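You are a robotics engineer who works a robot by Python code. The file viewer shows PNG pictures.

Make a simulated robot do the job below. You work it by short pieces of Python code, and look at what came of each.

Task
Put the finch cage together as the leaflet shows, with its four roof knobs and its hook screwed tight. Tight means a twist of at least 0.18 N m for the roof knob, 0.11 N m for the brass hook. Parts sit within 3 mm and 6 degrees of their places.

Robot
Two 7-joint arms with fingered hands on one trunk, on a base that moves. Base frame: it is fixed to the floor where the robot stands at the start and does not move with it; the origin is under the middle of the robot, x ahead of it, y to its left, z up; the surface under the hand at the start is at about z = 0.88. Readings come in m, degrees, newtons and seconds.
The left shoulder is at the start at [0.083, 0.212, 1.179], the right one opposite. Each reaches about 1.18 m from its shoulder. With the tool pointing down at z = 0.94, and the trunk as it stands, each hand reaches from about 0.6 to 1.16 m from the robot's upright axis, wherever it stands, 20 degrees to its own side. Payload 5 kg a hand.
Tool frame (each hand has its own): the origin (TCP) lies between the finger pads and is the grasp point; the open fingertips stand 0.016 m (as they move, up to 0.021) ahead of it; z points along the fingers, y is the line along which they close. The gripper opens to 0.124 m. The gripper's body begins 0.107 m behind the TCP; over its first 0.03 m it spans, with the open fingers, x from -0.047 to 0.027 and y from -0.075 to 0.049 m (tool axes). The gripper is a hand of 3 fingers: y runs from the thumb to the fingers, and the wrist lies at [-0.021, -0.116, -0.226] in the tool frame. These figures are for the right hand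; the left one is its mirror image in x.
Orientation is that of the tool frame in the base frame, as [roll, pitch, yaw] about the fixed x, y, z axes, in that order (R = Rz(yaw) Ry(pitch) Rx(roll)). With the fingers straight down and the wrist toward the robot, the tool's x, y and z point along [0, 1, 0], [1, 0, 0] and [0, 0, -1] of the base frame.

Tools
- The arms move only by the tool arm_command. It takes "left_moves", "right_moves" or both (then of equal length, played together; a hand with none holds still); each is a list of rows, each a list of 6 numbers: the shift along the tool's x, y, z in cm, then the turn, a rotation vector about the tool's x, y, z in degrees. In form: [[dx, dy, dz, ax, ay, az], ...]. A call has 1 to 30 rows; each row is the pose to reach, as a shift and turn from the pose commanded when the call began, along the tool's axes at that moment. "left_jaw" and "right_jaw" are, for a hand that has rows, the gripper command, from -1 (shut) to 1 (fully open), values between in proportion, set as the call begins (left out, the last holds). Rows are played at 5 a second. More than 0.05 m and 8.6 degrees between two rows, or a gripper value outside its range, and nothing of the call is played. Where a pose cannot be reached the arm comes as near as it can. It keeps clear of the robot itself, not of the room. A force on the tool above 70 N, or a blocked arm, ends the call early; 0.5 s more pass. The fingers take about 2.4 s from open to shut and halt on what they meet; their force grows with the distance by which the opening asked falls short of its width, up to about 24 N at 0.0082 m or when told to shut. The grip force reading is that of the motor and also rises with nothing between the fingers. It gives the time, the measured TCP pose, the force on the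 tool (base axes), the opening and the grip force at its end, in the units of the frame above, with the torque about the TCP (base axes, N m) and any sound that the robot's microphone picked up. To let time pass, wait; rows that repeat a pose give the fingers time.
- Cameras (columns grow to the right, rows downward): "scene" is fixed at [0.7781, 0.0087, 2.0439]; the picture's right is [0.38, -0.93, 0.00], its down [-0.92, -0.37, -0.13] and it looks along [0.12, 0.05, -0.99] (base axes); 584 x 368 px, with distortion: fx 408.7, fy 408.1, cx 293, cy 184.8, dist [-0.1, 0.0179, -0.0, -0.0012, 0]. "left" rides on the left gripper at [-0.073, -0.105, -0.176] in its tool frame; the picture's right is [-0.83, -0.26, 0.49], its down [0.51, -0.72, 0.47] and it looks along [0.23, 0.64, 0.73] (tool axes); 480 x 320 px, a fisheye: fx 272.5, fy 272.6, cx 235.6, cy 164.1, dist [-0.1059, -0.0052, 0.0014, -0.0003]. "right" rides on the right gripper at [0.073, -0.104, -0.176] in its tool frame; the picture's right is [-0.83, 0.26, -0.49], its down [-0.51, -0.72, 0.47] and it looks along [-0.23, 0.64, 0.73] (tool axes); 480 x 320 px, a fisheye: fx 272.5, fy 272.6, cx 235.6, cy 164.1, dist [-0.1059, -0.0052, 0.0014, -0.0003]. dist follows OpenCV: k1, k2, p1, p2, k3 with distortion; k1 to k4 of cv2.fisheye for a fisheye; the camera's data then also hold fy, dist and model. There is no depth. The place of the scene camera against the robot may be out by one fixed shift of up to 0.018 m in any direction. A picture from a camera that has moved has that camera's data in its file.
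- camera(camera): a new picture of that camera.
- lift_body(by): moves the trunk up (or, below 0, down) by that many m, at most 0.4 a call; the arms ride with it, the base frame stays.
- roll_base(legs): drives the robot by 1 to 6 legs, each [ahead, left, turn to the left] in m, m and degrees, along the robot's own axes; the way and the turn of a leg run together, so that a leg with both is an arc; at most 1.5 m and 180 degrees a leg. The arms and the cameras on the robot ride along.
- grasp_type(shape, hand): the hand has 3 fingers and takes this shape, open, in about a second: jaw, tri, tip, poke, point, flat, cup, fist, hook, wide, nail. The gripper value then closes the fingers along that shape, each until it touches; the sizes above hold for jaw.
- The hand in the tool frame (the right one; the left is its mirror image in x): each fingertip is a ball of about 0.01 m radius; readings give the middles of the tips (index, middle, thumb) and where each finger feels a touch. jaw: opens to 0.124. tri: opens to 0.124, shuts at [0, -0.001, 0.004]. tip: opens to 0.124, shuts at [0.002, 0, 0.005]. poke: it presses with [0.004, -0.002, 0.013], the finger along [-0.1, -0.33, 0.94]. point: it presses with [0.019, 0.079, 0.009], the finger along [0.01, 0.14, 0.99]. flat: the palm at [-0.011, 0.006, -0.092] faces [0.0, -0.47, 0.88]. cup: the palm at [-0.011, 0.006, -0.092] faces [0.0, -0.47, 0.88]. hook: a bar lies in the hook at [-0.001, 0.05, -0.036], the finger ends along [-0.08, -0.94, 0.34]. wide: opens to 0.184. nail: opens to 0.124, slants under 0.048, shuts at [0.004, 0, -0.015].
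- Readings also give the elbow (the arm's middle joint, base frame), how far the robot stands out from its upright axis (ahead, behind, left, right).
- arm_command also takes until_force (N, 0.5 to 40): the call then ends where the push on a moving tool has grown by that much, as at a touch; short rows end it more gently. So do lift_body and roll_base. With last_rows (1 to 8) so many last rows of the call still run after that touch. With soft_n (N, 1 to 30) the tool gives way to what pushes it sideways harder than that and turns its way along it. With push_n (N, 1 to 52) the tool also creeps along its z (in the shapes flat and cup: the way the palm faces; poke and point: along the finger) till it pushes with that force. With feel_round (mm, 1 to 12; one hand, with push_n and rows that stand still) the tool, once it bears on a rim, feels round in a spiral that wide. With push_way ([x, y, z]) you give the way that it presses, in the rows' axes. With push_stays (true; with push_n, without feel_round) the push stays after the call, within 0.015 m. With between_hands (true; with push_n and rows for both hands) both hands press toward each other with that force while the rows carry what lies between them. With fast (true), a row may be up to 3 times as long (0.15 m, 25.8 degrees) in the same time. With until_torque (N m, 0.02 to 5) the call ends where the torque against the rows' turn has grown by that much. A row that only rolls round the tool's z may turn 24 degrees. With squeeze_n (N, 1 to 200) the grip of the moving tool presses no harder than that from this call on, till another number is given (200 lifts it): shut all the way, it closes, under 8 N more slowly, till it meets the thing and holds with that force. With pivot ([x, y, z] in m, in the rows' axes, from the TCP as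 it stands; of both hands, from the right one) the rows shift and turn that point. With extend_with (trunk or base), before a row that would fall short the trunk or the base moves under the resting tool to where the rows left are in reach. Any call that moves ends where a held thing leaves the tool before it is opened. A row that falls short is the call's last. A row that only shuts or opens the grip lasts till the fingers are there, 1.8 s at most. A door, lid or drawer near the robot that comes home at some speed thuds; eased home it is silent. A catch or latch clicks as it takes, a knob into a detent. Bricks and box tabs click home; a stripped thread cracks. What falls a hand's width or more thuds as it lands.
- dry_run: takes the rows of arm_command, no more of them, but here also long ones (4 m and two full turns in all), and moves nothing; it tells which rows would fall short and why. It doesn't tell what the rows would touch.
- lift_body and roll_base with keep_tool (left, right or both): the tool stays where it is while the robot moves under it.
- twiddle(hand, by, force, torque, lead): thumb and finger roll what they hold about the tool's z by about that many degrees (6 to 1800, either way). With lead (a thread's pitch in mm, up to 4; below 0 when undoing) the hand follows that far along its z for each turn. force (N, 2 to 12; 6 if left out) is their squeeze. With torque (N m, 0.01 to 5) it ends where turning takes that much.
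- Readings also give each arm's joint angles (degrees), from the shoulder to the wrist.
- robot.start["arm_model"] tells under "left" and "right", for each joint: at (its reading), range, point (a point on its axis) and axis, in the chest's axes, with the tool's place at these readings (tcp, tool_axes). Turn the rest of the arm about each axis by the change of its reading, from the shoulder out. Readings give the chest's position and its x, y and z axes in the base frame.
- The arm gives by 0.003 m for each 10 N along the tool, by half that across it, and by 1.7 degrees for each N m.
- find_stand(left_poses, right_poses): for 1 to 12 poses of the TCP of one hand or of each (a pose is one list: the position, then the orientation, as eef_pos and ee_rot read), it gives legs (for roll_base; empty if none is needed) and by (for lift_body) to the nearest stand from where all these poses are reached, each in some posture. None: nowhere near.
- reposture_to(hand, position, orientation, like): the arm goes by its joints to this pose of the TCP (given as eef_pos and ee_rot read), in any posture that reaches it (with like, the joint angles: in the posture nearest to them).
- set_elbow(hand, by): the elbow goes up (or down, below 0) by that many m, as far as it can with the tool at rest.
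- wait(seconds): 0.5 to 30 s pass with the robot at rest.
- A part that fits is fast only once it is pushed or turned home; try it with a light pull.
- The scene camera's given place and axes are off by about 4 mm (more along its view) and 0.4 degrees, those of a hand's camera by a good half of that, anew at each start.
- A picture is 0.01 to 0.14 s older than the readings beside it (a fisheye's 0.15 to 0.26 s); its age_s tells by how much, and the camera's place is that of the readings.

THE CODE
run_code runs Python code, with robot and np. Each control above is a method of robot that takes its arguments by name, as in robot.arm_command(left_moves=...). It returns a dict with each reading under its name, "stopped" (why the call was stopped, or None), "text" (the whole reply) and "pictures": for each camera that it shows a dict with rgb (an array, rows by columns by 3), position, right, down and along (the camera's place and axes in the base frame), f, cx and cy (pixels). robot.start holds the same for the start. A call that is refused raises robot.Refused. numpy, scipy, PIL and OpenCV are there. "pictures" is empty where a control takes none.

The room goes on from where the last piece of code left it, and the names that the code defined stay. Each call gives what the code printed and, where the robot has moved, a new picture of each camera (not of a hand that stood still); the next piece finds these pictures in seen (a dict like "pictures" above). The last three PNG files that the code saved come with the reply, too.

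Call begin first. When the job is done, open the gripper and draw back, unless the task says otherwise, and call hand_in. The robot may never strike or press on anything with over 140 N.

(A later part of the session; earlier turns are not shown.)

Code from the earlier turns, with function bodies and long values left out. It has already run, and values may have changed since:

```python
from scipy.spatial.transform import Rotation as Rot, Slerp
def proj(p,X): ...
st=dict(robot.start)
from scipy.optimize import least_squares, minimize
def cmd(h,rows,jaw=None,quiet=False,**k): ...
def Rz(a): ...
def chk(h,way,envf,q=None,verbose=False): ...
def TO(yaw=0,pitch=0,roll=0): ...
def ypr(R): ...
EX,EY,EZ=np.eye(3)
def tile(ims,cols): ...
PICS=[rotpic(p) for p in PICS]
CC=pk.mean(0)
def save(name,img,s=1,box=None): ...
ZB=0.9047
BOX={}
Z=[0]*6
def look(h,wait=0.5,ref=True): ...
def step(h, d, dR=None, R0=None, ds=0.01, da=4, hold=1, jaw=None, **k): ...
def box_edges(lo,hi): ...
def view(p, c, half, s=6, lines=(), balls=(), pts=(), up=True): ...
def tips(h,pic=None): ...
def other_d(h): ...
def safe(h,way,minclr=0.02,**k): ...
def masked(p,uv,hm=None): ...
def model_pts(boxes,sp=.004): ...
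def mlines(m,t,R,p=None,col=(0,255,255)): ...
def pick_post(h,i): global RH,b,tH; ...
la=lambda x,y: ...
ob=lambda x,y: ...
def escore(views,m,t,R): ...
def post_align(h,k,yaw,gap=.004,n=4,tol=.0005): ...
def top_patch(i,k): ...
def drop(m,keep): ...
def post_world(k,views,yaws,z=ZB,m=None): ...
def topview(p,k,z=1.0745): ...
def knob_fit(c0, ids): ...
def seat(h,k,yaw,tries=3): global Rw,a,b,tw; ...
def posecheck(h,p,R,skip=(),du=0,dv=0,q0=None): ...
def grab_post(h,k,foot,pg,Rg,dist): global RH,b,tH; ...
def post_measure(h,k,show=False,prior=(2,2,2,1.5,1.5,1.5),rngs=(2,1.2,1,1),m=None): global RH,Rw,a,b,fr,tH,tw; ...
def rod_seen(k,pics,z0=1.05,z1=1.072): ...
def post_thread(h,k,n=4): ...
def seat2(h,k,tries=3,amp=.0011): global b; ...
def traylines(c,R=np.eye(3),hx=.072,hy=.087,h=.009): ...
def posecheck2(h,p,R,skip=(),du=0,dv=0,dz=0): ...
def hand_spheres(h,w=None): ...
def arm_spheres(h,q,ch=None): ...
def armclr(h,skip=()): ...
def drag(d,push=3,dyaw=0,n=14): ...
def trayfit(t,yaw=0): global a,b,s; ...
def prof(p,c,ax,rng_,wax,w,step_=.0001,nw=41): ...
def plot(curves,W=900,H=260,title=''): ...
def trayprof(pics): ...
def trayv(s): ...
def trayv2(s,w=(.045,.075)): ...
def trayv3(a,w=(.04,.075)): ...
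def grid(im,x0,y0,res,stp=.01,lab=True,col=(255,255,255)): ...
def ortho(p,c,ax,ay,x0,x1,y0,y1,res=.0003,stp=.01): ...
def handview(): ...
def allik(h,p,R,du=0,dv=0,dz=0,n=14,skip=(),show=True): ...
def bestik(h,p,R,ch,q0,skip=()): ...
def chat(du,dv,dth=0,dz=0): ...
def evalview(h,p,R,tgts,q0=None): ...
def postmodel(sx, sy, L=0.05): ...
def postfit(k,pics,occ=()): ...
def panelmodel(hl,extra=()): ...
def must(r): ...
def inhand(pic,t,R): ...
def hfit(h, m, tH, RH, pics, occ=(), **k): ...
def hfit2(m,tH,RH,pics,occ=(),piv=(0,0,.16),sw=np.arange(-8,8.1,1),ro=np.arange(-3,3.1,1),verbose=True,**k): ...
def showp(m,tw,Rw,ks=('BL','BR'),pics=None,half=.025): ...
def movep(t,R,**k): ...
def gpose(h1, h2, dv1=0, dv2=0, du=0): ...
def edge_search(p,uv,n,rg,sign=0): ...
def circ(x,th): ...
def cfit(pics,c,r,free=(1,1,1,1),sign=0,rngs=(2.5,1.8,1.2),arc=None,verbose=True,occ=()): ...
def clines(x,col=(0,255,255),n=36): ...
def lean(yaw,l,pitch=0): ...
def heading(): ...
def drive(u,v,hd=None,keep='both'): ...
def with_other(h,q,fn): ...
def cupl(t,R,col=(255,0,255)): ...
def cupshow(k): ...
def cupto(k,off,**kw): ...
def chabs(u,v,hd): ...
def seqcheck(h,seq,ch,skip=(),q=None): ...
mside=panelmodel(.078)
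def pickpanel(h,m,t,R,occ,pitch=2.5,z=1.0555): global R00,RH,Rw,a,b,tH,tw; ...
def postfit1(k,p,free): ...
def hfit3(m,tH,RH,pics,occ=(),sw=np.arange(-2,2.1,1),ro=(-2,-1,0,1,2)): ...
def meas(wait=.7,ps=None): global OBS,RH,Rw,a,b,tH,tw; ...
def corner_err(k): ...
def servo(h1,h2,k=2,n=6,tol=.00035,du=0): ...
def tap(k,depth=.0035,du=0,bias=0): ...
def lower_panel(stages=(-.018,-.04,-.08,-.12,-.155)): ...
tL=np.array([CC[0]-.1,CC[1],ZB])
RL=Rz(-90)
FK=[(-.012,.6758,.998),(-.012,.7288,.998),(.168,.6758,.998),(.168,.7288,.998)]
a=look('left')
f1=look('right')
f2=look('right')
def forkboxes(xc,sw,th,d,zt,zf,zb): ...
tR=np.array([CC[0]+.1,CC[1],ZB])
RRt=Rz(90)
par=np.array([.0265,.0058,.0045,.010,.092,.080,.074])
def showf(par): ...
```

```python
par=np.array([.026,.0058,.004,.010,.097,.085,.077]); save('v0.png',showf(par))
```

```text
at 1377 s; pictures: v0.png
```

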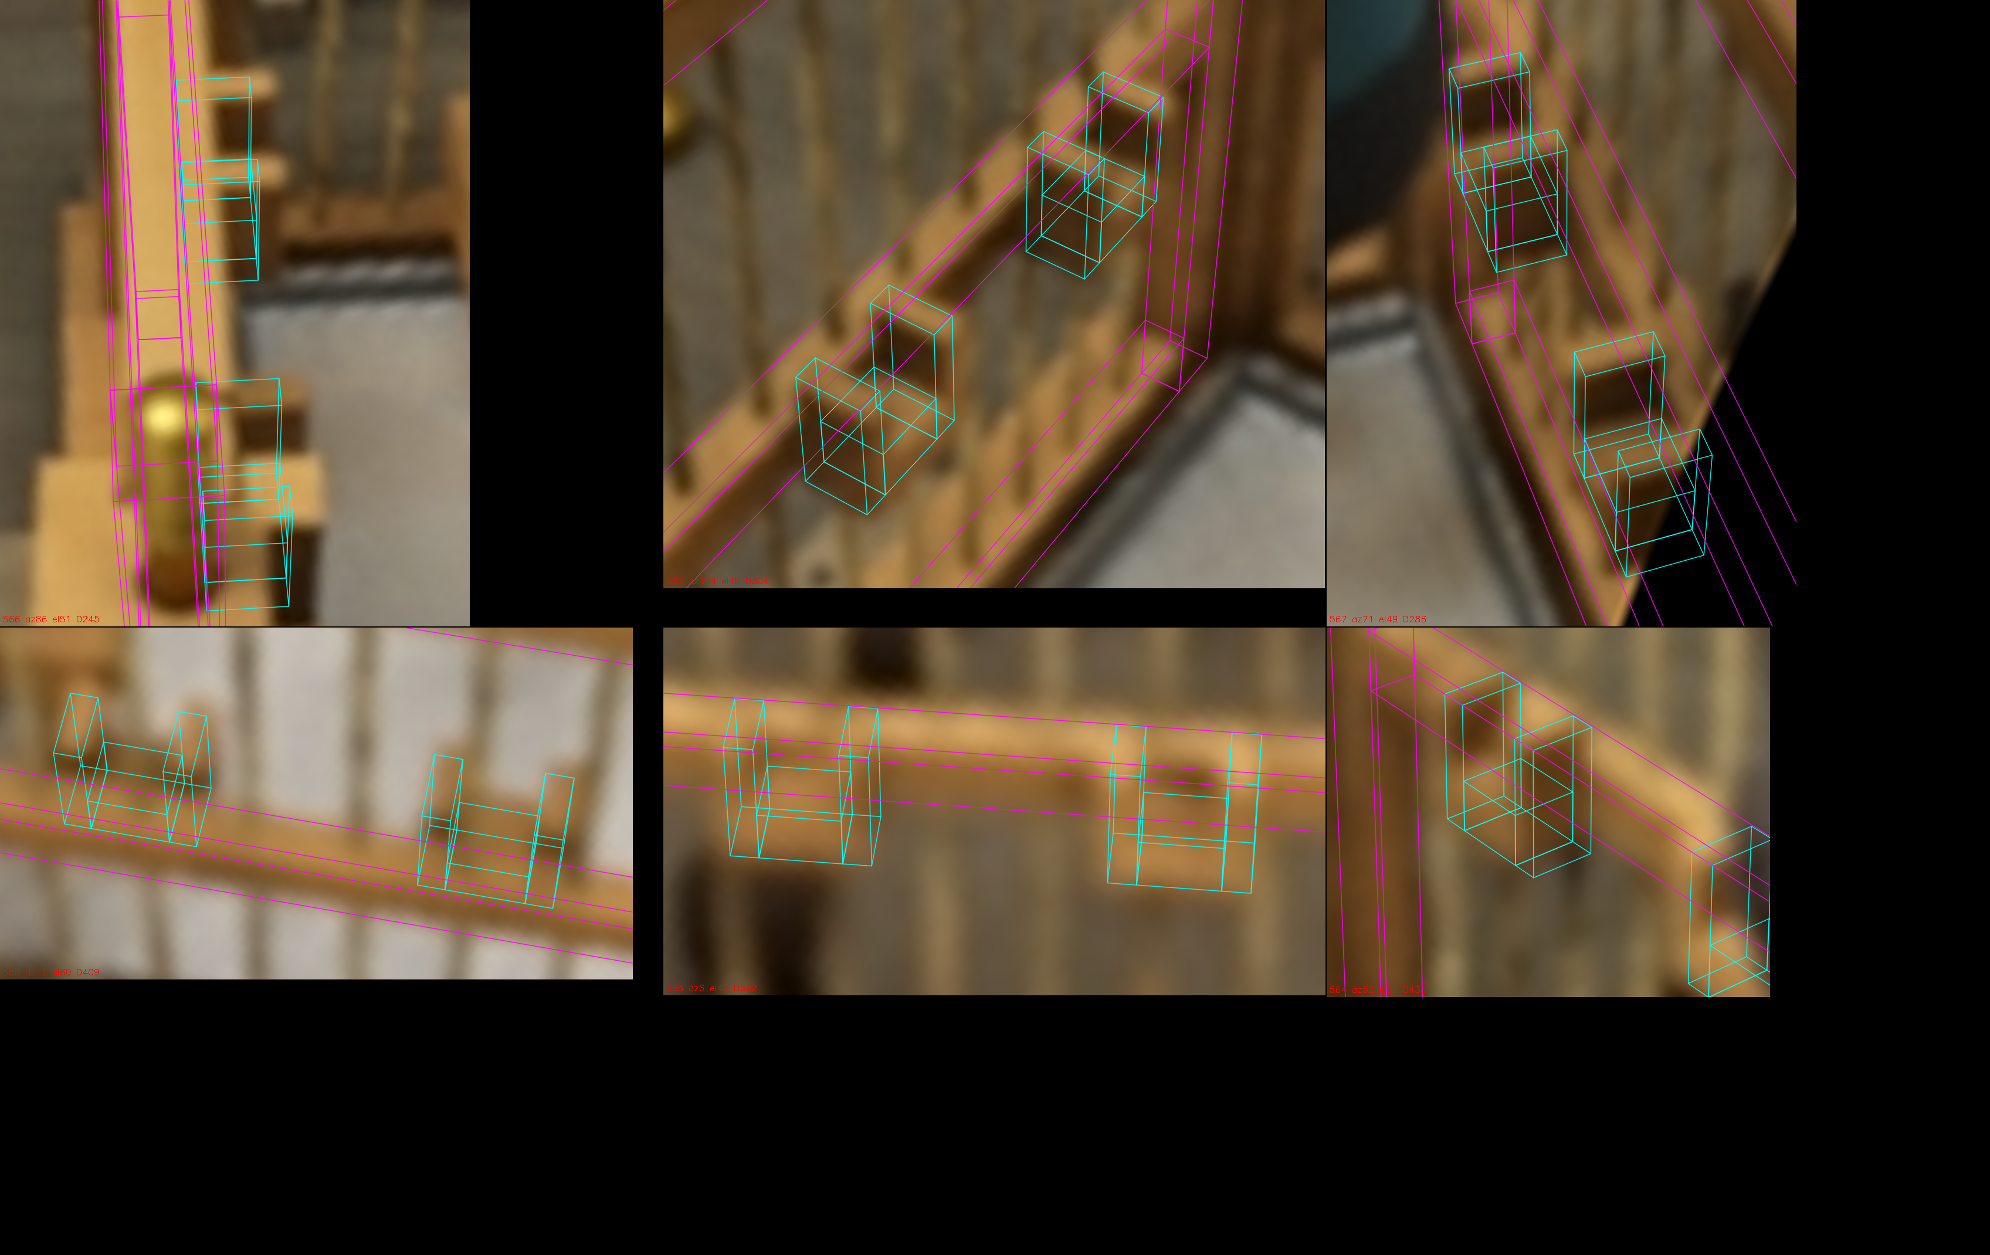

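```python
FKP=par.copy()
must(safe('right',[((.10,.66,1.12),TO(25,12)),((.14,.60,1.16),TO(20,10)),((.36,.66,1.15),TO(45,5))],quiet=True))
must(safe('left',[((-.08,.80,1.18),TO(-60,-3)),((.0675,.91,1.16),TO(0,-8)),((.0675,.915,1.03),TO(0,-10))],quiet=True,minclr=.015))
a=look('left'); print(a['nlm'],a['position'],st['left_joint angles'])
PE=[(-.027,.918,.915),(.162,.918,.915),(-.027,.874,.915),(.162,.874,.915)]
evalview('right',(.30,.86,1.06),TO(60,0),PE);evalview('right',(.30,.90,1.04),TO(85,10),PE); evalview('right',(.28,.90,1.02),TO(70,25),PE)
save('v0.png',view(a,[.0675,.92,.915],(.13,.10),5))
```

```text
1 [0.142  0.8424 1.2205] [91.2, 25.3, -88.0, 47.7, 73.2, -60.4, 28.0]
right [0.3  0.86 1.06] [60.  0.  0.] [  97.   17. -100.   49.  119.  -50.  -40.] e0 clr 0.042@2 px[194.  75.] az155 el37 d0.527 px[206. 161.] az138 el51 d0.411 px[173.  70.] az161 el38 d0.514 px[179. 158.] az146 el54 d0.394
right [0.3  0.9  1.04] [85. 10.  0.] [ 90.   6. -86.  19. 132. -71. -85.] e29 clr 0.027@4 px[228. 117.] az167 el31 d0.542 px[212. 186.] az159 el44 d0.397 px[209. 106.] az173 el31 d0.535 px[186. 173.] az167 el46 d0.388
right [0.28 0.9  1.02] [70. 25. -0.] [ 83.  11. -75.  27. 134. -56. -81.] e0 clr 0.007@8 px[172. 133.] az162 el25 d0.512 px[182. 205.] az150 el37 d0.363 px[151. 124.] az167 el26 d0.502 px[152. 196.] az158 el39 d0.348
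at 1385 s; pictures: scene, right, left, v0.png
```

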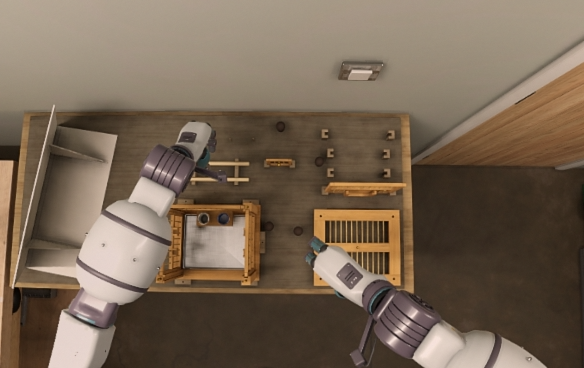

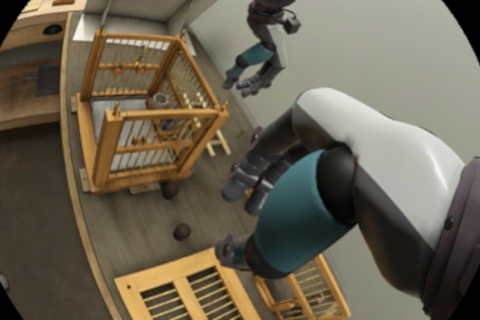

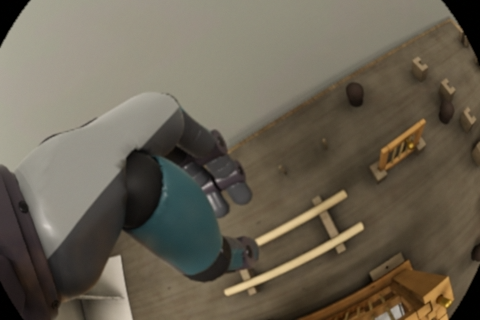

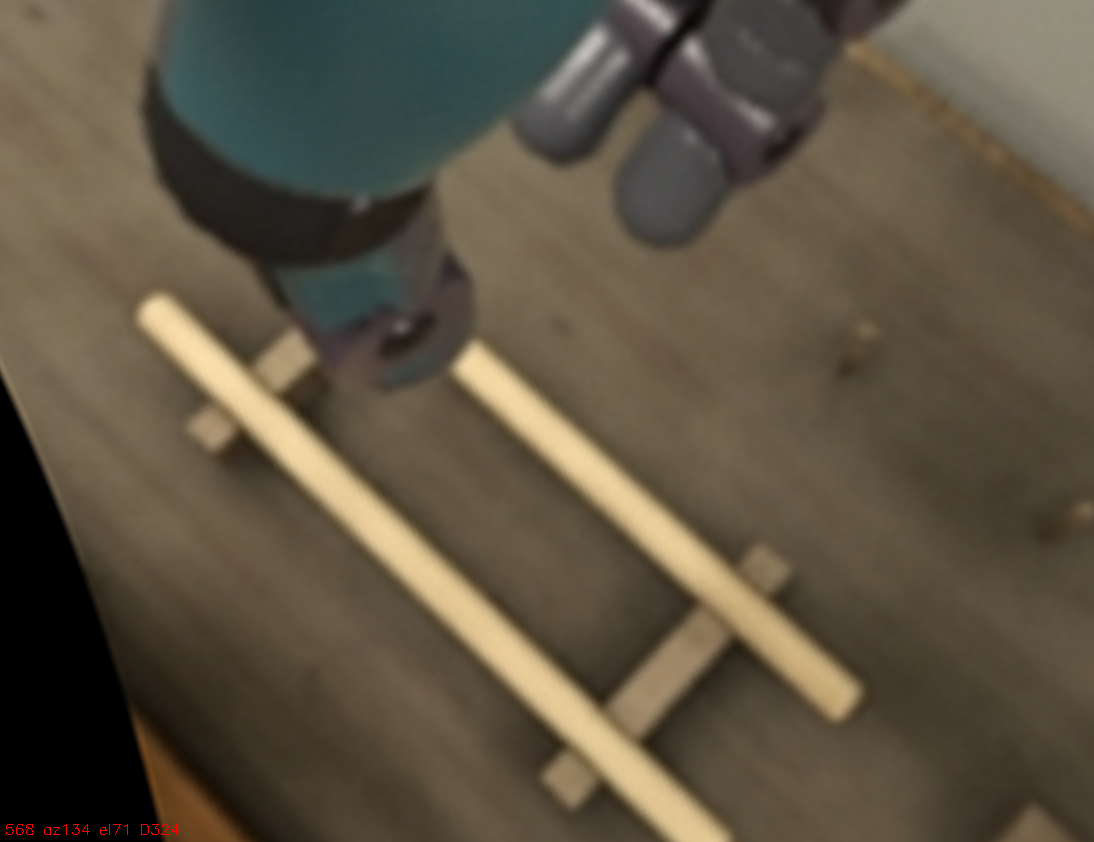

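```python
from scipy.ndimage import map_coordinates, gaussian_filter1d
def gray(p):
    if 'gr' not in p: p['gr']=p['rgb'].astype(float).mean(2)
    return p['gr']
def samp(p,X):
    uv=proj(p,X.reshape(-1,3)); return map_coordinates(gray(p),[uv[:,1],uv[:,0]],order=1,mode='nearest').reshape(X.shape[:-1])
def cyl_obs(p,P1,P2,r,rng_=.004,ss=np.linspace(.03,.97,32),mc=18):
    # centre-line offsets of a light cylinder against a darker ground
    d=(P2-P1)/np.linalg.norm(P2-P1); out=[]
    for s_ in ss:
        c=P1+(P2-P1)*s_; w=c-p['position']; n=np.cross(d,w); n/=np.linalg.norm(n)
        uv=proj(p,np.array([c]))
        if masked(p,uv)[0]: continue
        o=np.arange(-r-rng_-.002,r+rng_+.002,.0001); X=c+o[:,None,None]*n+np.linspace(-.002,.002,5)[None,:,None]*d
        g=gaussian_filter1d(samp(p,X).mean(1),4,order=1)*10
        m1=np.abs(o+r)<rng_; m2=np.abs(o-r)<rng_
        i1=np.argmax(np.where(m1,g,-1e9)); i2=np.argmin(np.where(m2,g,1e9)); px=np.linalg.norm(w)/p['f']*1000
        if g[i1]*px>mc*.6 and -g[i2]*px>mc*.6 and abs(o[i2]-o[i1]-2*r)<.003: out.append((s_,c+n*(o[i1]+o[i2])/2,n,o[i2]-o[i1],px))
    return out
def cyl_fit(pics,P1,P2,r=.005,rngs=(.004,.002),prior=.01,verbose=True):
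    P1=np.array(P1,float);P2=np.array(P2,float); d=(P2-P1)/np.linalg.norm(P2-P1); e1=np.cross(EZ,d); e1/=np.linalg.norm(e1); e2=np.cross(d,e1); A1,A2=P1.copy(),P2.copy()
    for rg in rngs:
        O=[cyl_obs(p,A1,A2,r,rg) for p in pics]
        def f(x):
            B1=P1+x[0]*e1+x[1]*e2; B2=P2+x[2]*e1+x[3]*e2
            return np.r_[[((B1+(B2-B1)*s_-c)@n)*1000/px/.3 for o in O for s_,c,n,w,px in o],x/prior]
        s=least_squares(f,np.zeros(4),loss='soft_l1',x_scale=.001); x=s.x; A1=P1+x[0]*e1+x[1]*e2; A2=P2+x[2]*e1+x[3]*e2
    if verbose: print('cyl',A1.round(4),A2.round(4),[(p['id'],len(o),round(np.median([w for _,_,_,w,_ in o])*1000,1),round(np.median([((A1+(A2-A1)*s_-c)@n)*1000 for s_,c,n,w,px in o]),2)) for p,o in zip(pics,O) if o])
    return A1,A2
def cyl_lines(p,P1,P2,r=.005,col=(0,255,255)):
    d=(P2-P1)/np.linalg.norm(P2-P1); L=[]; e1=np.cross(EZ,d); e1/=np.linalg.norm(e1); e2=np.cross(d,e1)
    for s_ in np.linspace(0,1,25)[:-1]:
        c=P1+(P2-P1)*s_; n=np.cross(d,c-p['position']); n/=np.linalg.norm(n)
        for sg in(-1,1): L.append((c+sg*r*n,c+sg*r*n+d*.003,col))
    th=np.linspace(0,2*np.pi,17)
    for P_ in(P1,P2):
        C_=[P_+r*(np.cos(t_)*e1+np.sin(t_)*e2) for t_ in th]; L+=[(C_[i],C_[i+1],col) for i in range(16)]
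    return L
b=look('right',0)
ps=[a,b]+[PICS[i] for i in (541,546,552,560,564,559,561)]
PF=cyl_fit(ps,(-.027,.918,.915),(.162,.918,.915)); PNr=cyl_fit(ps,(-.027,.874,.915),(.162,.874,.915))
save('v0.png',tile([view(p,c,(.035,.03),12*np.linalg.norm(p['position']-c)/.35,cyl_lines(p,*PF)+cyl_lines(p,*PNr)) for p,c in [(a,np.array([.15,.896,.915])),(a,np.array([-.02,.88,.915])),(b,np.array([.15,.896,.915])),(PICS[561],np.array([-.02,.896,.915])),(PICS[564],np.array([.0,.896,.915])),(PICS[541],np.array([.1,.896,.915]))]],3))
```

```text
cyl [-0.027   0.9196  0.9077] [0.162  0.9199 0.9081] [(568, 20, np.float64(9.6), np.float64(-0.01)), (569, 18, np.float64(8.9), np.float64(-0.12)), (560, 1, np.float64(7.2), np.float64(-1.04)), (564, 1, np.float64(7.1), np.float64(-0.89)), (559, 11, np.float64(9.3), np.float64(0.02)), (561, 11, np.float64(9.3), np.float64(0.42))]
cyl [-0.027   0.8748  0.9074] [0.162  0.8748 0.9099] [(568, 32, np.float64(9.6), np.float64(-0.04)), (569, 18, np.float64(8.7), np.float64(0.24)), (541, 18, np.float64(8.4), np.float64(-0.06)), (546, 20, np.float64(8.3), np.float64(-0.13)), (552, 16, np.float64(8.4), np.float64(-0.04)), (560, 17, np.float64(8.4), np.float64(-0.18)), (564, 17, np.float64(8.5), np.float64(-0.17)), (559, 6, np.float64(9.3), np.float64(0.18)), (561, 6, np.float64(9.3), np.float64(0.44))]
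at 1385 s; pictures: v0.png
```

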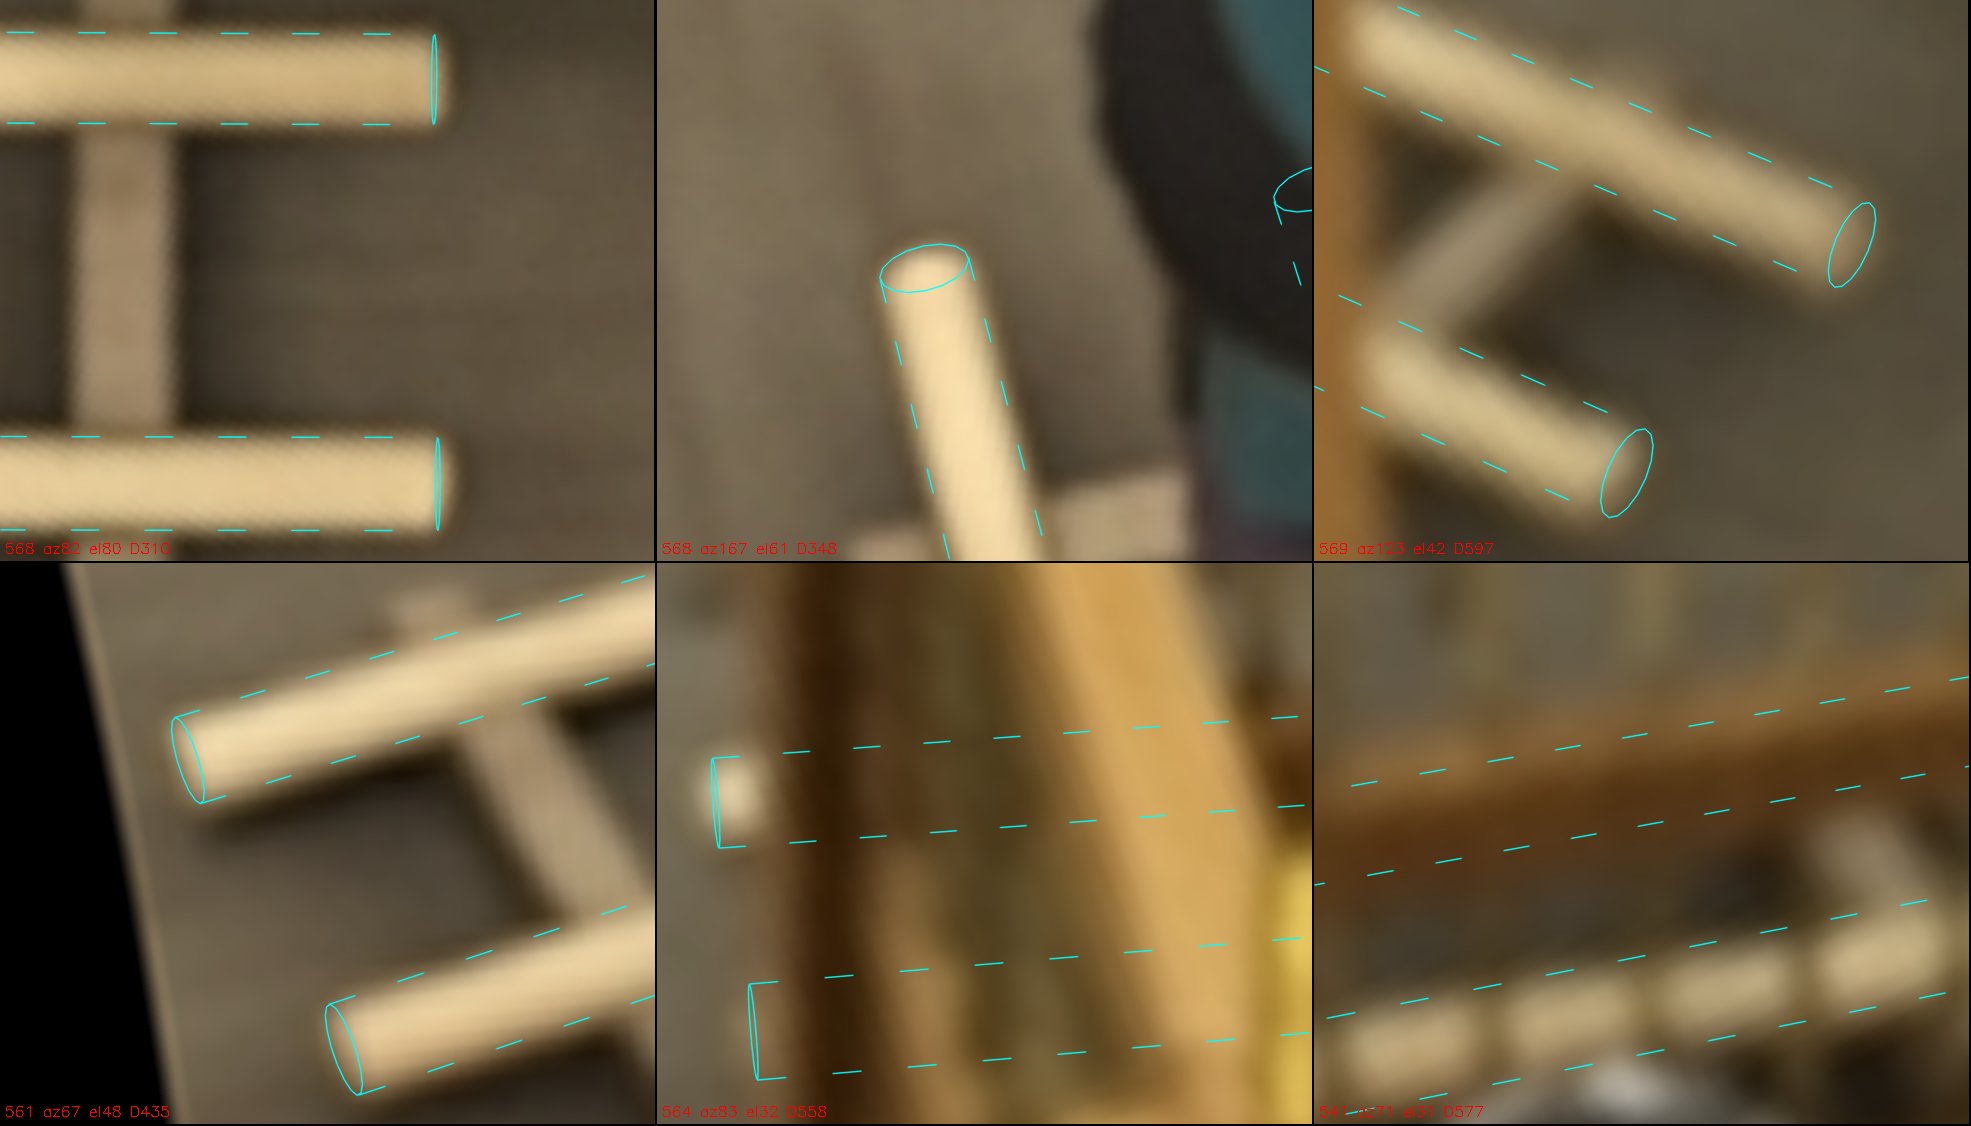

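```python
ZF=ZB+.090; VR=CC[1]+.026; VF=CC[1]-.026
def endpos(p,P1,P2,r=.005,rng_=.006):
    # position of the P2 end along the axis (bright to dark step), + = beyond P2
    d=(P2-P1)/np.linalg.norm(P2-P1); w=P2-p['position']; n=np.cross(d,w); n/=np.linalg.norm(n); m=np.cross(n,d); m*=-np.sign(m@w)
    o=np.arange(-rng_,rng_,.0001); X=P2+o[:,None,None]*d+np.linspace(-.002,.002,5)[None,:,None]*n
    g=gaussian_filter1d(samp(p,X).mean(1),4,order=1); i=np.argmin(g); wn=w/np.linalg.norm(w); sl=abs(wn@d)/np.sqrt(1-(wn@d)**2)
    return o[i]-r*sl*.95,-g[i]*10
for P_ in(PF,PNr):
    A1=np.r_[P_[0][:2],.9075];A2=np.r_[P_[1][:2],.9075]
    print([ (p['id'],np.round(endpos(p,A1,A2),4)) for p in (a,b)],[(p['id'],np.round(endpos(p,A2,A1),4)) for p in (a,PICS[559],PICS[561],PICS[564])])
for hh,pp,RR_ in [('left',(.068,.9197,.9115),TO(0,-7)),('left',(.068,.8748,.9115),TO(0,-12)),('left',(.078,VR,1.045),TO(-18,30)),('left',(.078,VR,ZF+.004),TO(0,30)),('left',(.078,VR,ZF+.004),TO(0,34))]:
    posecheck2(hh,pp,RR_,skip=('perch',))
evalview('right',(.27,.72,1.08),TO(75,0),FK); evalview('right',(.27,.76,1.05),TO(90,0),FK); evalview('right',(.25,.78,1.10),TO(100,-10),FK)
```

```text
[(568, array([ 0.0009, 33.5179])), (569, array([-0.0013,  9.4501]))] [(568, array([-0.0085, -0.0812])), (559, array([-0.0003, 20.6398])), (561, array([-0.0012, 24.3303])), (564, array([ 0.0007, 17.7641]))]
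[(568, array([ 0.0008, 40.2562])), (569, array([-0.0039, 14.213 ]))] [(568, array([-0.001 , 30.8762])), (559, array([-0.0015, 24.9604])), (561, array([-0.0013, 23.7969])), (564, array([0.0014, 5.2765]))]
left [0.068 0.92  0.912] [-0. -7.  0.] 0 0 [ 79.  22. -76.  42.  60. -53.  26.] e0 clr 0.007@16 [  91.   21. -110.   42.   87.  -42.   30.] e0 clr 0.025@3
left [0.068 0.875 0.912] [ -0. -12.   0.] 0 0 [ 79.  26. -77.  51.  61. -60.  30.] e0 clr 0.008@16 [  93.   25. -112.   51.   87.  -46.   35.] e0 clr 0.013@9
left [0.078 0.728 1.045] [-18.  30.   0.] 0 0 [ 63.  58. -69. 109.  15. -37.  63.] e0 clr 0.023@3 [  93.   59. -107.  109.    2.  -34.   91.] e0 clr 0.023@3
left [0.078 0.728 0.999] [-0. 30.  0.] 0 0 [ 64.  53. -76. 110.  -1. -58.  83.] e0 clr 0.015@3 [  96.   50. -117.  110.   -1.  -58.  108.] e0 clr 0.015@3
left [0.078 0.728 0.999] [-0. 34.  0.] 0 0 [ 61.  53. -75. 110.  -8. -57.  86.] e0 clr 0.019@3 [  94.   50. -117.  110.   -7.  -60.  111.] e0 clr 0.019@3
right [0.27 0.72 1.08] [75.  0.  0.] [ 101.   28. -103.   79.  117.  -47.  -37.] e0 clr 0.043@3 px[196.  63.] az172 el35 d0.449 px[224.  75.] az164 el34 d0.458 px[175. 150.] az164 el53 d0.320 px[215. 164.] az150 el50 d0.333
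right [0.27 0.76 1.05] [90.  0.  0.] [ 95.  21. -97.  61. 124. -61. -63.] e0 clr 0.025@3 px[224.  54.] az-178 el30 d0.448 px[251.  72.] az174 el30 d0.450 px[177. 121.] az-177 el47 d0.307 px[217. 145.] az168 el47 d0.309
right [0.25 0.78 1.1 ] [100. -10.   0.] [ 100.   11. -100.   49.  123.  -73.  -69.] e0 clr 0.022@3 px[239.  61.] az-173 el40 d0.456 px[264.  82.] az179 el40 d0.453 px[170. 127.] az-165 el59 d0.339 px[203. 155.] az177 el60 d0.336
at 1385 s; pictures: none, as the robot has not moved
```

```python
must(safe('right',[((.32,.72,1.13),TO(70,0)),((.285,.76,1.08),TO(85,0))],quiet=True))
cmd('left',[Z]*3,jaw=-.68,quiet=True); print(st['left_gripper_width'],st['left_fingertips'])
pb=BOX.pop('perch')
print(chk('left',[(np.array([.0684,.9193,.9112]),TO(0,-7))],other_d('left')))
must(safe('left',[((.0684,.9193,.94),TO(0,-7))],quiet=True,ds=.012,minclr=.01))
a=look('left'); b=look('right',0); print(a['p'],ypr(a['R']),a['nlm'],b['nlm'],armclr('left'))
PF=cyl_fit([a,b],np.array([-.026,.9197,.9075]),np.array([.163,.9197,.9075]),prior=.001); print(endpos(a,*PF))
save('v0.png',tile([view(a,[.09,.92,.915],(.085,.06),5,cyl_lines(a,*PF),tips('left',a)),view(b,[.07,.92,.925],(.07,.06),9,cyl_lines(b,*PF),tips('left',a))],2))
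```

```text
0.0212 [[-0.0118, 0.0191, 0.0048], [0.0122, 0.0196, 0.0054], [-0.0002, -0.0214, 0.0024]]
((np.float64(-0.001), 1), np.float64(0.0), array([ 83.,  22., -89.,  41.,  70., -49.,  28.]))
[0.0704 0.92   0.9399] [-0.18 -7.04 -0.04] 1 6 (np.float64(0.045), 16)
cyl [-0.026   0.9195  0.9074] [0.163  0.9197 0.9075] [(570, 15, np.float64(9.6), np.float64(-0.02))]
(np.float64(-0.00039616124759650045), np.float64(36.861602343938415))
at 1390 s; pictures: scene, right, left, v0.png
```

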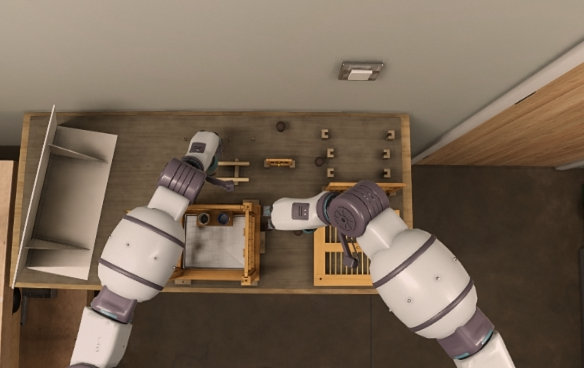

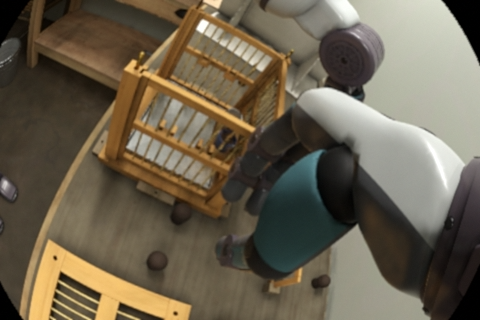

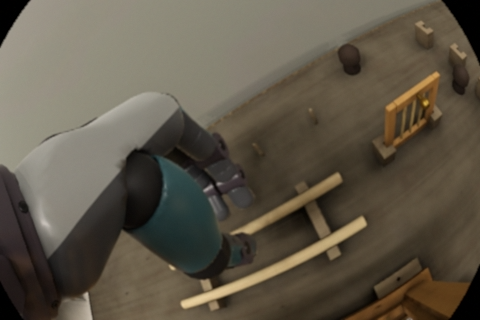

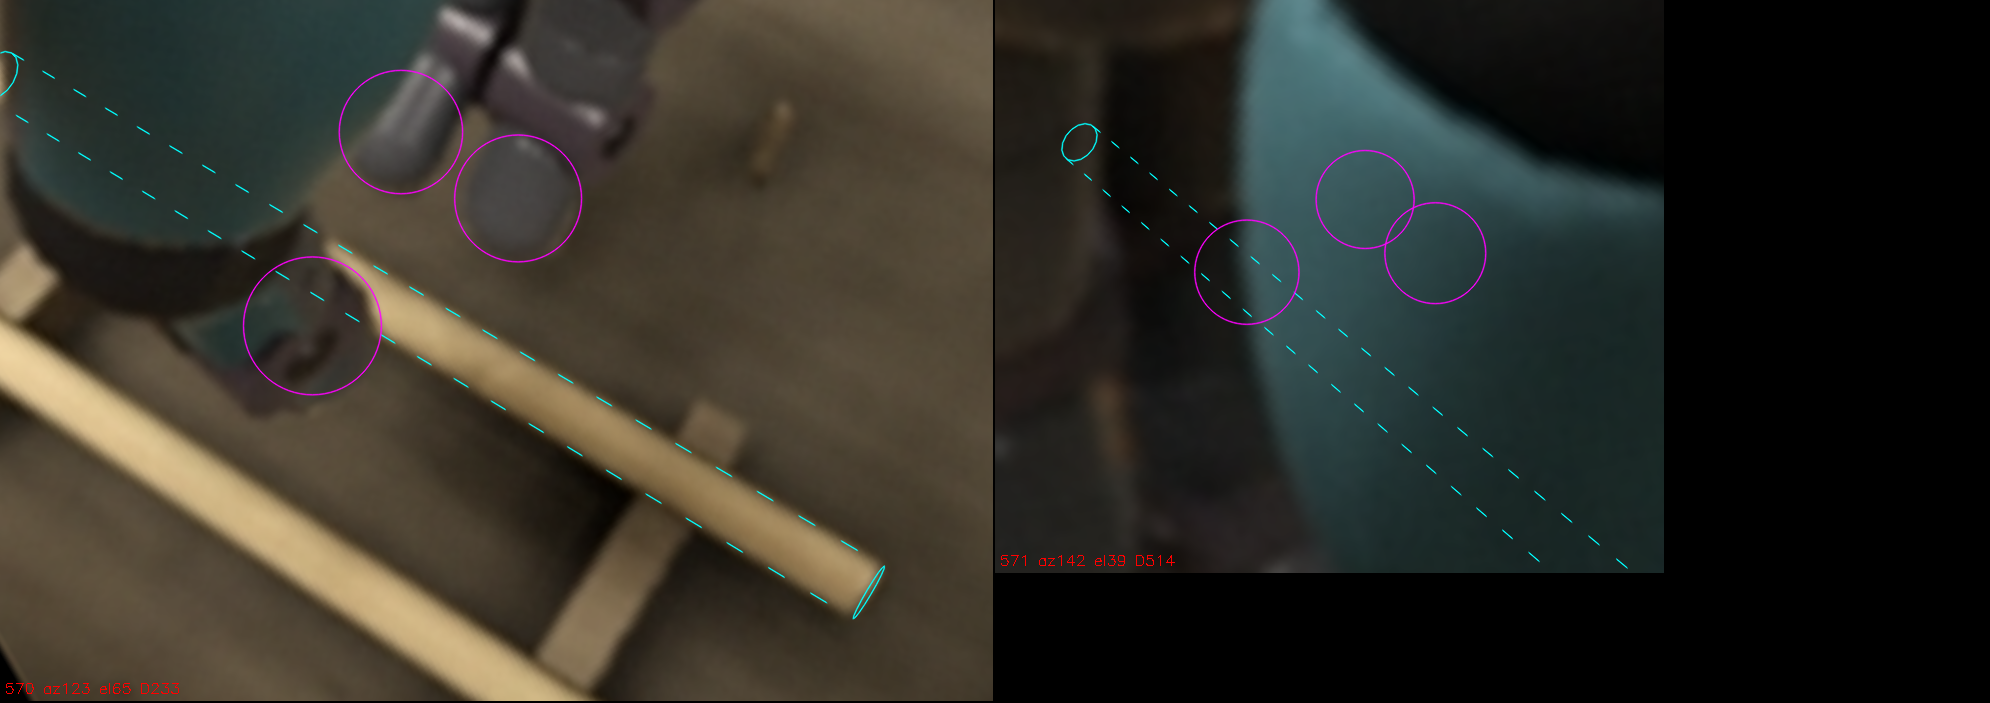

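```python
GP=np.array([0,-.001,.0036])
def perch_fit(pics,verbose=True):
    # in-hand ends (tool frame): Q1 left end, Q2 right end
    global Q1,Q2,W1,W2
    p0=pics[0]; toW=lambda q:p0['p']+p0['R']@q
    for rg in(.004,.002):
        O=[cyl_obs(p,toW(Q1),toW(Q2),.005,rg) for p in pics]; B1,B2=Q1.copy(),Q2.copy()
        def ends(x): return np.r_[B1[0],x[0],x[1]],np.r_[B2[0],x[2],x[3]]
        def f(x):
            A1,A2=ends(x); C1,C2=toW(A1),toW(A2); c=(A1+A2)/2
            return np.r_[[((C1+(C2-C1)*s_-c_)@n)*1000/px/.5 for o in O for s_,c_,n,w,px in o],(c[1]-GP[1])/.0002,(c[2]-GP[2])/.0012,(A1[1]-A2[1])/.002,(A1[2]-A2[2])/.01]
        s=least_squares(f,np.r_[Q1[1:],Q2[1:]],loss='soft_l1',x_scale=.001); Q1,Q2=ends(s.x)
    e,gq=endpos(p0,toW(Q1),toW(Q2),rng_=.004)
    if gq>12: d=(Q2-Q1)/np.linalg.norm(Q2-Q1); Q1=Q1+d*e; Q2=Q2+d*e
    W1,W2=toW(Q1),toW(Q2)
    if verbose: print('pic',p0['id'],'in hand',(Q1*1000).round(1),(Q2*1000).round(1),'n',[len(o) for o in O],'end',round(e*1000,1),round(gq),'W',W1.round(4),W2.round(4),'touch',st.get('left_touch'),'w',st['left_gripper_width'])
def perch_pick(P_,pitch):
    global Q1,Q2,a
    c=(P_[0]+P_[1])/2; c[2]=.9075; Rg=TO(0,pitch); tgt=c-Rg@GP
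    must(step('left',tgt+[0,0,.014]-a['p'],Rg@a['R'].T,a['R'],ds=.005,quiet=True)); a=look('left')
    r=step('left',tgt-a['p'],Rg@a['R'].T,a['R'],ds=.002,until_force=1.5)
    a=look('left'); print('err',((a['p']-tgt)*1000).round(1),armclr('left'))
    r=cmd('left',[Z]*6,jaw=-1,squeeze_n=8)
    Q1,Q2=[a['R'].T@(x-a['p']) for x in P_]
    must(step('left',[0,0,.03],ds=.005,hold=1,until_force=3))
    a=look('left'); perch_fit([a])
PF=(np.array([-.0263,.9196,.9075]),np.array([.1629,.9196,.9075]))
perch_pick(PF,-7)
save('v0.png',view(a,(W1+W2)/2+[.03,0,0],(.085,.06),5,cyl_lines(a,W1,W2),tips('left',a)))
```

```text
t=1394.1 stop=None l p=[0.0684 0.9207 0.9096] ypr=[-0.13 -6.7  -0.1 ] F=[-0.8  0.5 -0.2] T=[0.   0.   0.04] w=0.0208 g=0.1 
err [ 0.4 -0.1 -1.2] (np.float64(0.02), 16)
t=1396.8 stop=None l p=[0.0685 0.921  0.9094] ypr=[-0.13 -6.7  -0.1 ] F=[-0.   1.8 -1.4] T=[ 0.04  0.01 -0.02] w=0.0043 g=8.2 left_mean force: [0.84, 0.39, 0.06] | left_touch: [[-0.0128, 0.0042, 0.0032], [0.012, 0.004, 0.0035], [-0.0001, -0.0049, 0.004]] | right_mean force: [0.09, -0.02, 0.1]
t=1398.5 stop=None l p=[0.0694 0.92   0.9415] ypr=[-0.12 -6.7   0.  ] F=[0.1 0.5 0.1] T=[-0.    0.02  0.01] w=0.0043 g=8.0 left_touch: [[-0.0115, 0.0036, 0.0042], [0.0128, 0.0042, 0.0041], [-0.0002, -0.0055, 0.0042]]
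pic 574 in hand [94.9 -1.1  4.9] [-94.3  -1.    4.6] n [14] end 0.1 43 W [-0.0256  0.9193  0.9363] [0.1636 0.919  0.9369] touch [[-0.0115, 0.004, 0.0038], [0.0118, 0.0042, 0.0046], [-0.0002, -0.0067, 0.0041]] w 0.0043
at 1399 s; pictures: scene, left, v0.png
```

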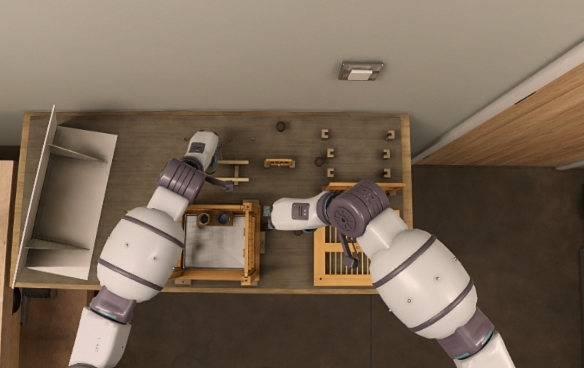

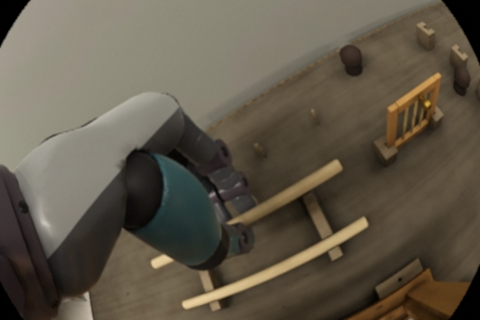

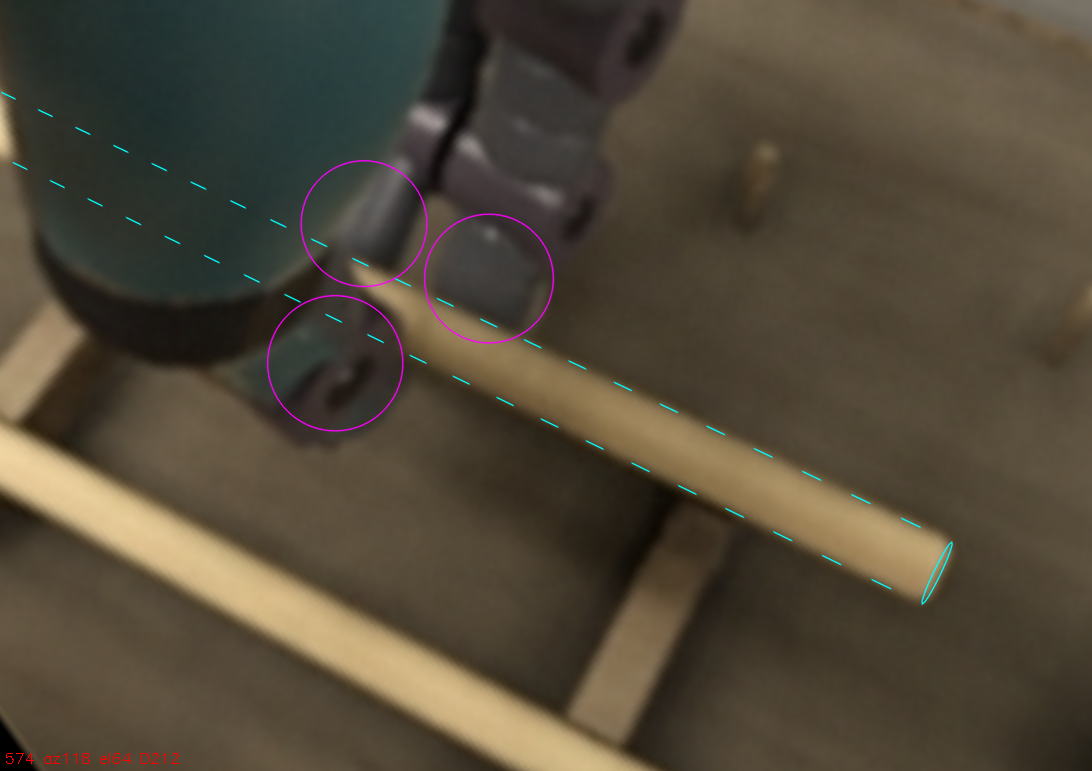

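```python
def perch_go(c,yaw,pitch,tilt=0,**k):
    # bring the perch centre to c, axis at yaw (deg), right end raised by tilt (deg)
    Rh=TO(yaw,pitch); d=Rh@(Q2-Q1); d/=np.linalg.norm(d); dd=Rz(yaw)@np.array([np.cos(np.radians(tilt)),0,np.sin(np.radians(tilt))])
    Rh=Rot.from_rotvec(np.cross(d,dd)).as_matrix()@Rh; return np.array(c)-Rh@(Q1+Q2)/2,Rh
BOX['perch']=([-0.03,0.868,0.8925],[0.165,0.882,0.914])
way=[((.069,.915,1.13),TO(0,-3)),((.078,.80,1.135),TO(-4,14)),((.078,VR,1.13),TO(-10,30)),perch_go((CC[0],VR,1.095),-18,32)]
must(safe('left',way,ds=.025,da=5,quiet=True))
a=look('left'); b=look('right',0); perch_fit([a,b])
save('v0.png',tile([view(a,(W1+W2)/2+[.03,0,-.02],(.10,.07),4,cyl_lines(a,W1,W2)),view(b,(W1+W2)/2,(.09,.08),6,cyl_lines(b,W1,W2))],2))
```

```text
pic 575 in hand [95.8 -1.6  2.1] [-93.4  -0.3   2.6] n [8, 14] end -0.9 34 W [-0.014   0.7557  1.0978] [0.1666 0.6992 1.0973] touch [[-0.0116, 0.0043, 0.0038], [0.0117, 0.0037, 0.0042], [-0.0002, -0.0062, 0.0044]] w 0.0043
at 1404 s; pictures: scene, left, v0.png
```

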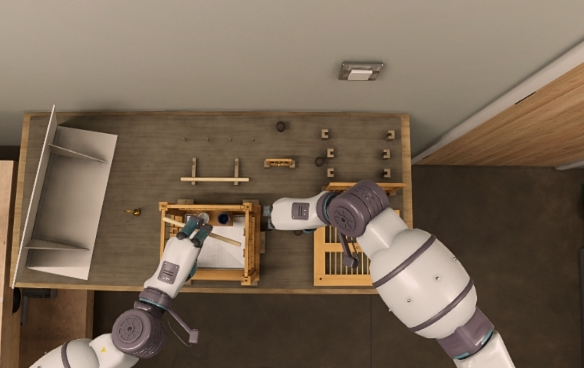

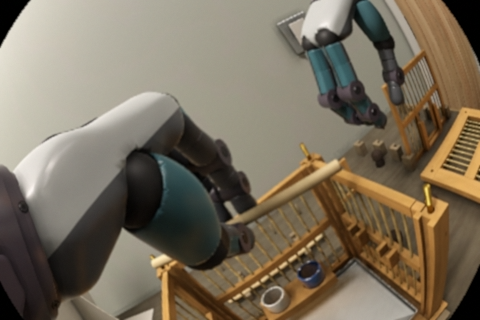

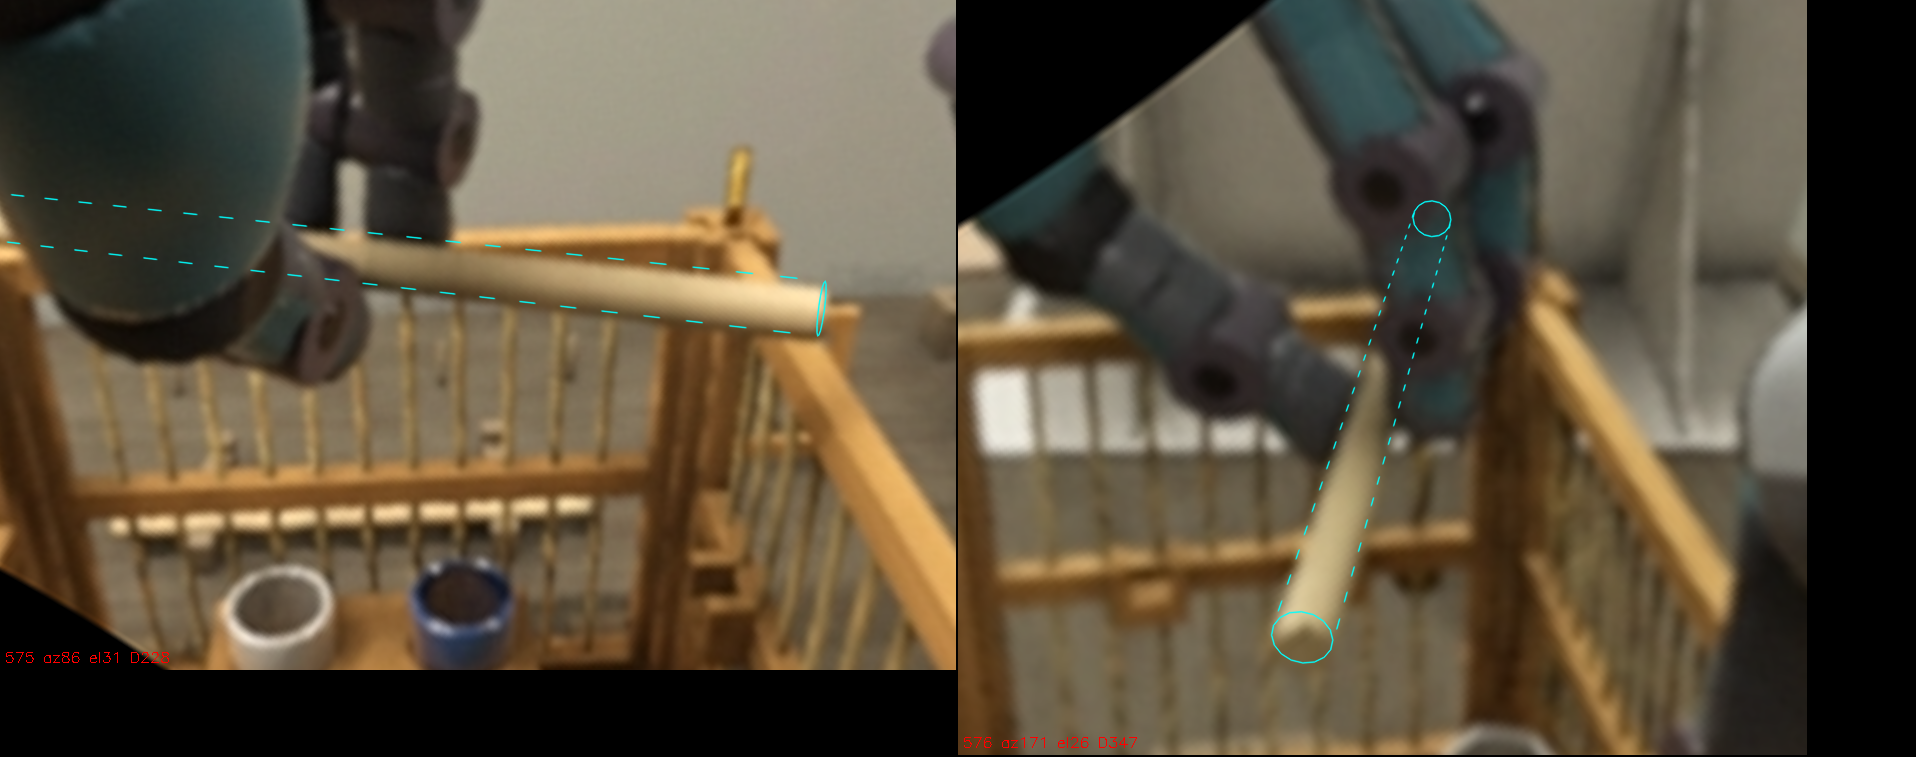

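```python
Q1=np.array([.0949,-.001,.0043]); Q2=np.array([-.0943,-.001,.0041])
def pgo(c,yaw,pitch,tilt=0,**k):
    p_,R_=perch_go(c,yaw,pitch,tilt); return step('left',p_-a['p'],R_@a['R'].T,a['R'],**k)
def plook():
    global a,b,W1,W2
    a=look('left'); b=look('right',0); W1,W2=a['p']+a['R']@Q1,a['p']+a['R']@Q2
    e=endpos(a,W1,W2,rng_=.003); print('pic',a['id'],'lm',a['nlm'],b['nlm'],'W',W1.round(4),W2.round(4),'end',np.round(e,4),'touch',st.get('left_touch'),'clr',armclr('left'))
    save('v0.png',tile([view(a,W2+[-.012,0,-.005],(.035,.03),8,cyl_lines(a,W1,W2)+FL2),view(a,W1+[.01,0,-.005],(.03,.03),9,cyl_lines(a,W1,W2)+FL1),view(b,W2+[0,0,-.005],(.035,.03),11,cyl_lines(b,W1,W2)+FL2),view(b,W1+[0,0,-.005],(.04,.03),14,cyl_lines(b,W1,W2)+FL1)],2))
FB=forkboxes(*FKP); mf=model_pts(FB)
def topl(t_,R_): 
    L=[]
    for lo,hi in FB:
        if hi[2]<.09: continue
        c=[R_@np.array([x,y,hi[2]])+t_ for x,y in((lo[0],lo[1]),(hi[0],lo[1]),(hi[0],hi[1]),(lo[0],hi[1]))]; L+=[(c[i],c[(i+1)%4],(255,0,255)) for i in range(4)]
    return L
FL1=topl(tL,RL); FL2=topl(tR,RRt)
must(pgo((CC[0],VR,1.088),-18,32,ds=.006,quiet=True)); a=look('left',0)
must(pgo((CC[0],VR,1.04),-18,32,ds=.006,until_force=1.5,quiet=True)); a=look('left',0)
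must(pgo((CC[0],VR,1.022),0,32,ds=.006,da=3,quiet=True)); plook()
```

```text
pic 579 lm 1 6 W [-0.0175  0.728   1.0225] [0.1717 0.7287 1.0227] end [-0.001  13.3831] touch [[-0.0123, 0.0046, 0.0039], [0.0122, 0.0039, 0.004], [-0.0004, -0.0064, 0.0023]] clr (np.float64(0.024), 3)
at 1409 s; pictures: scene, left, v0.png
```

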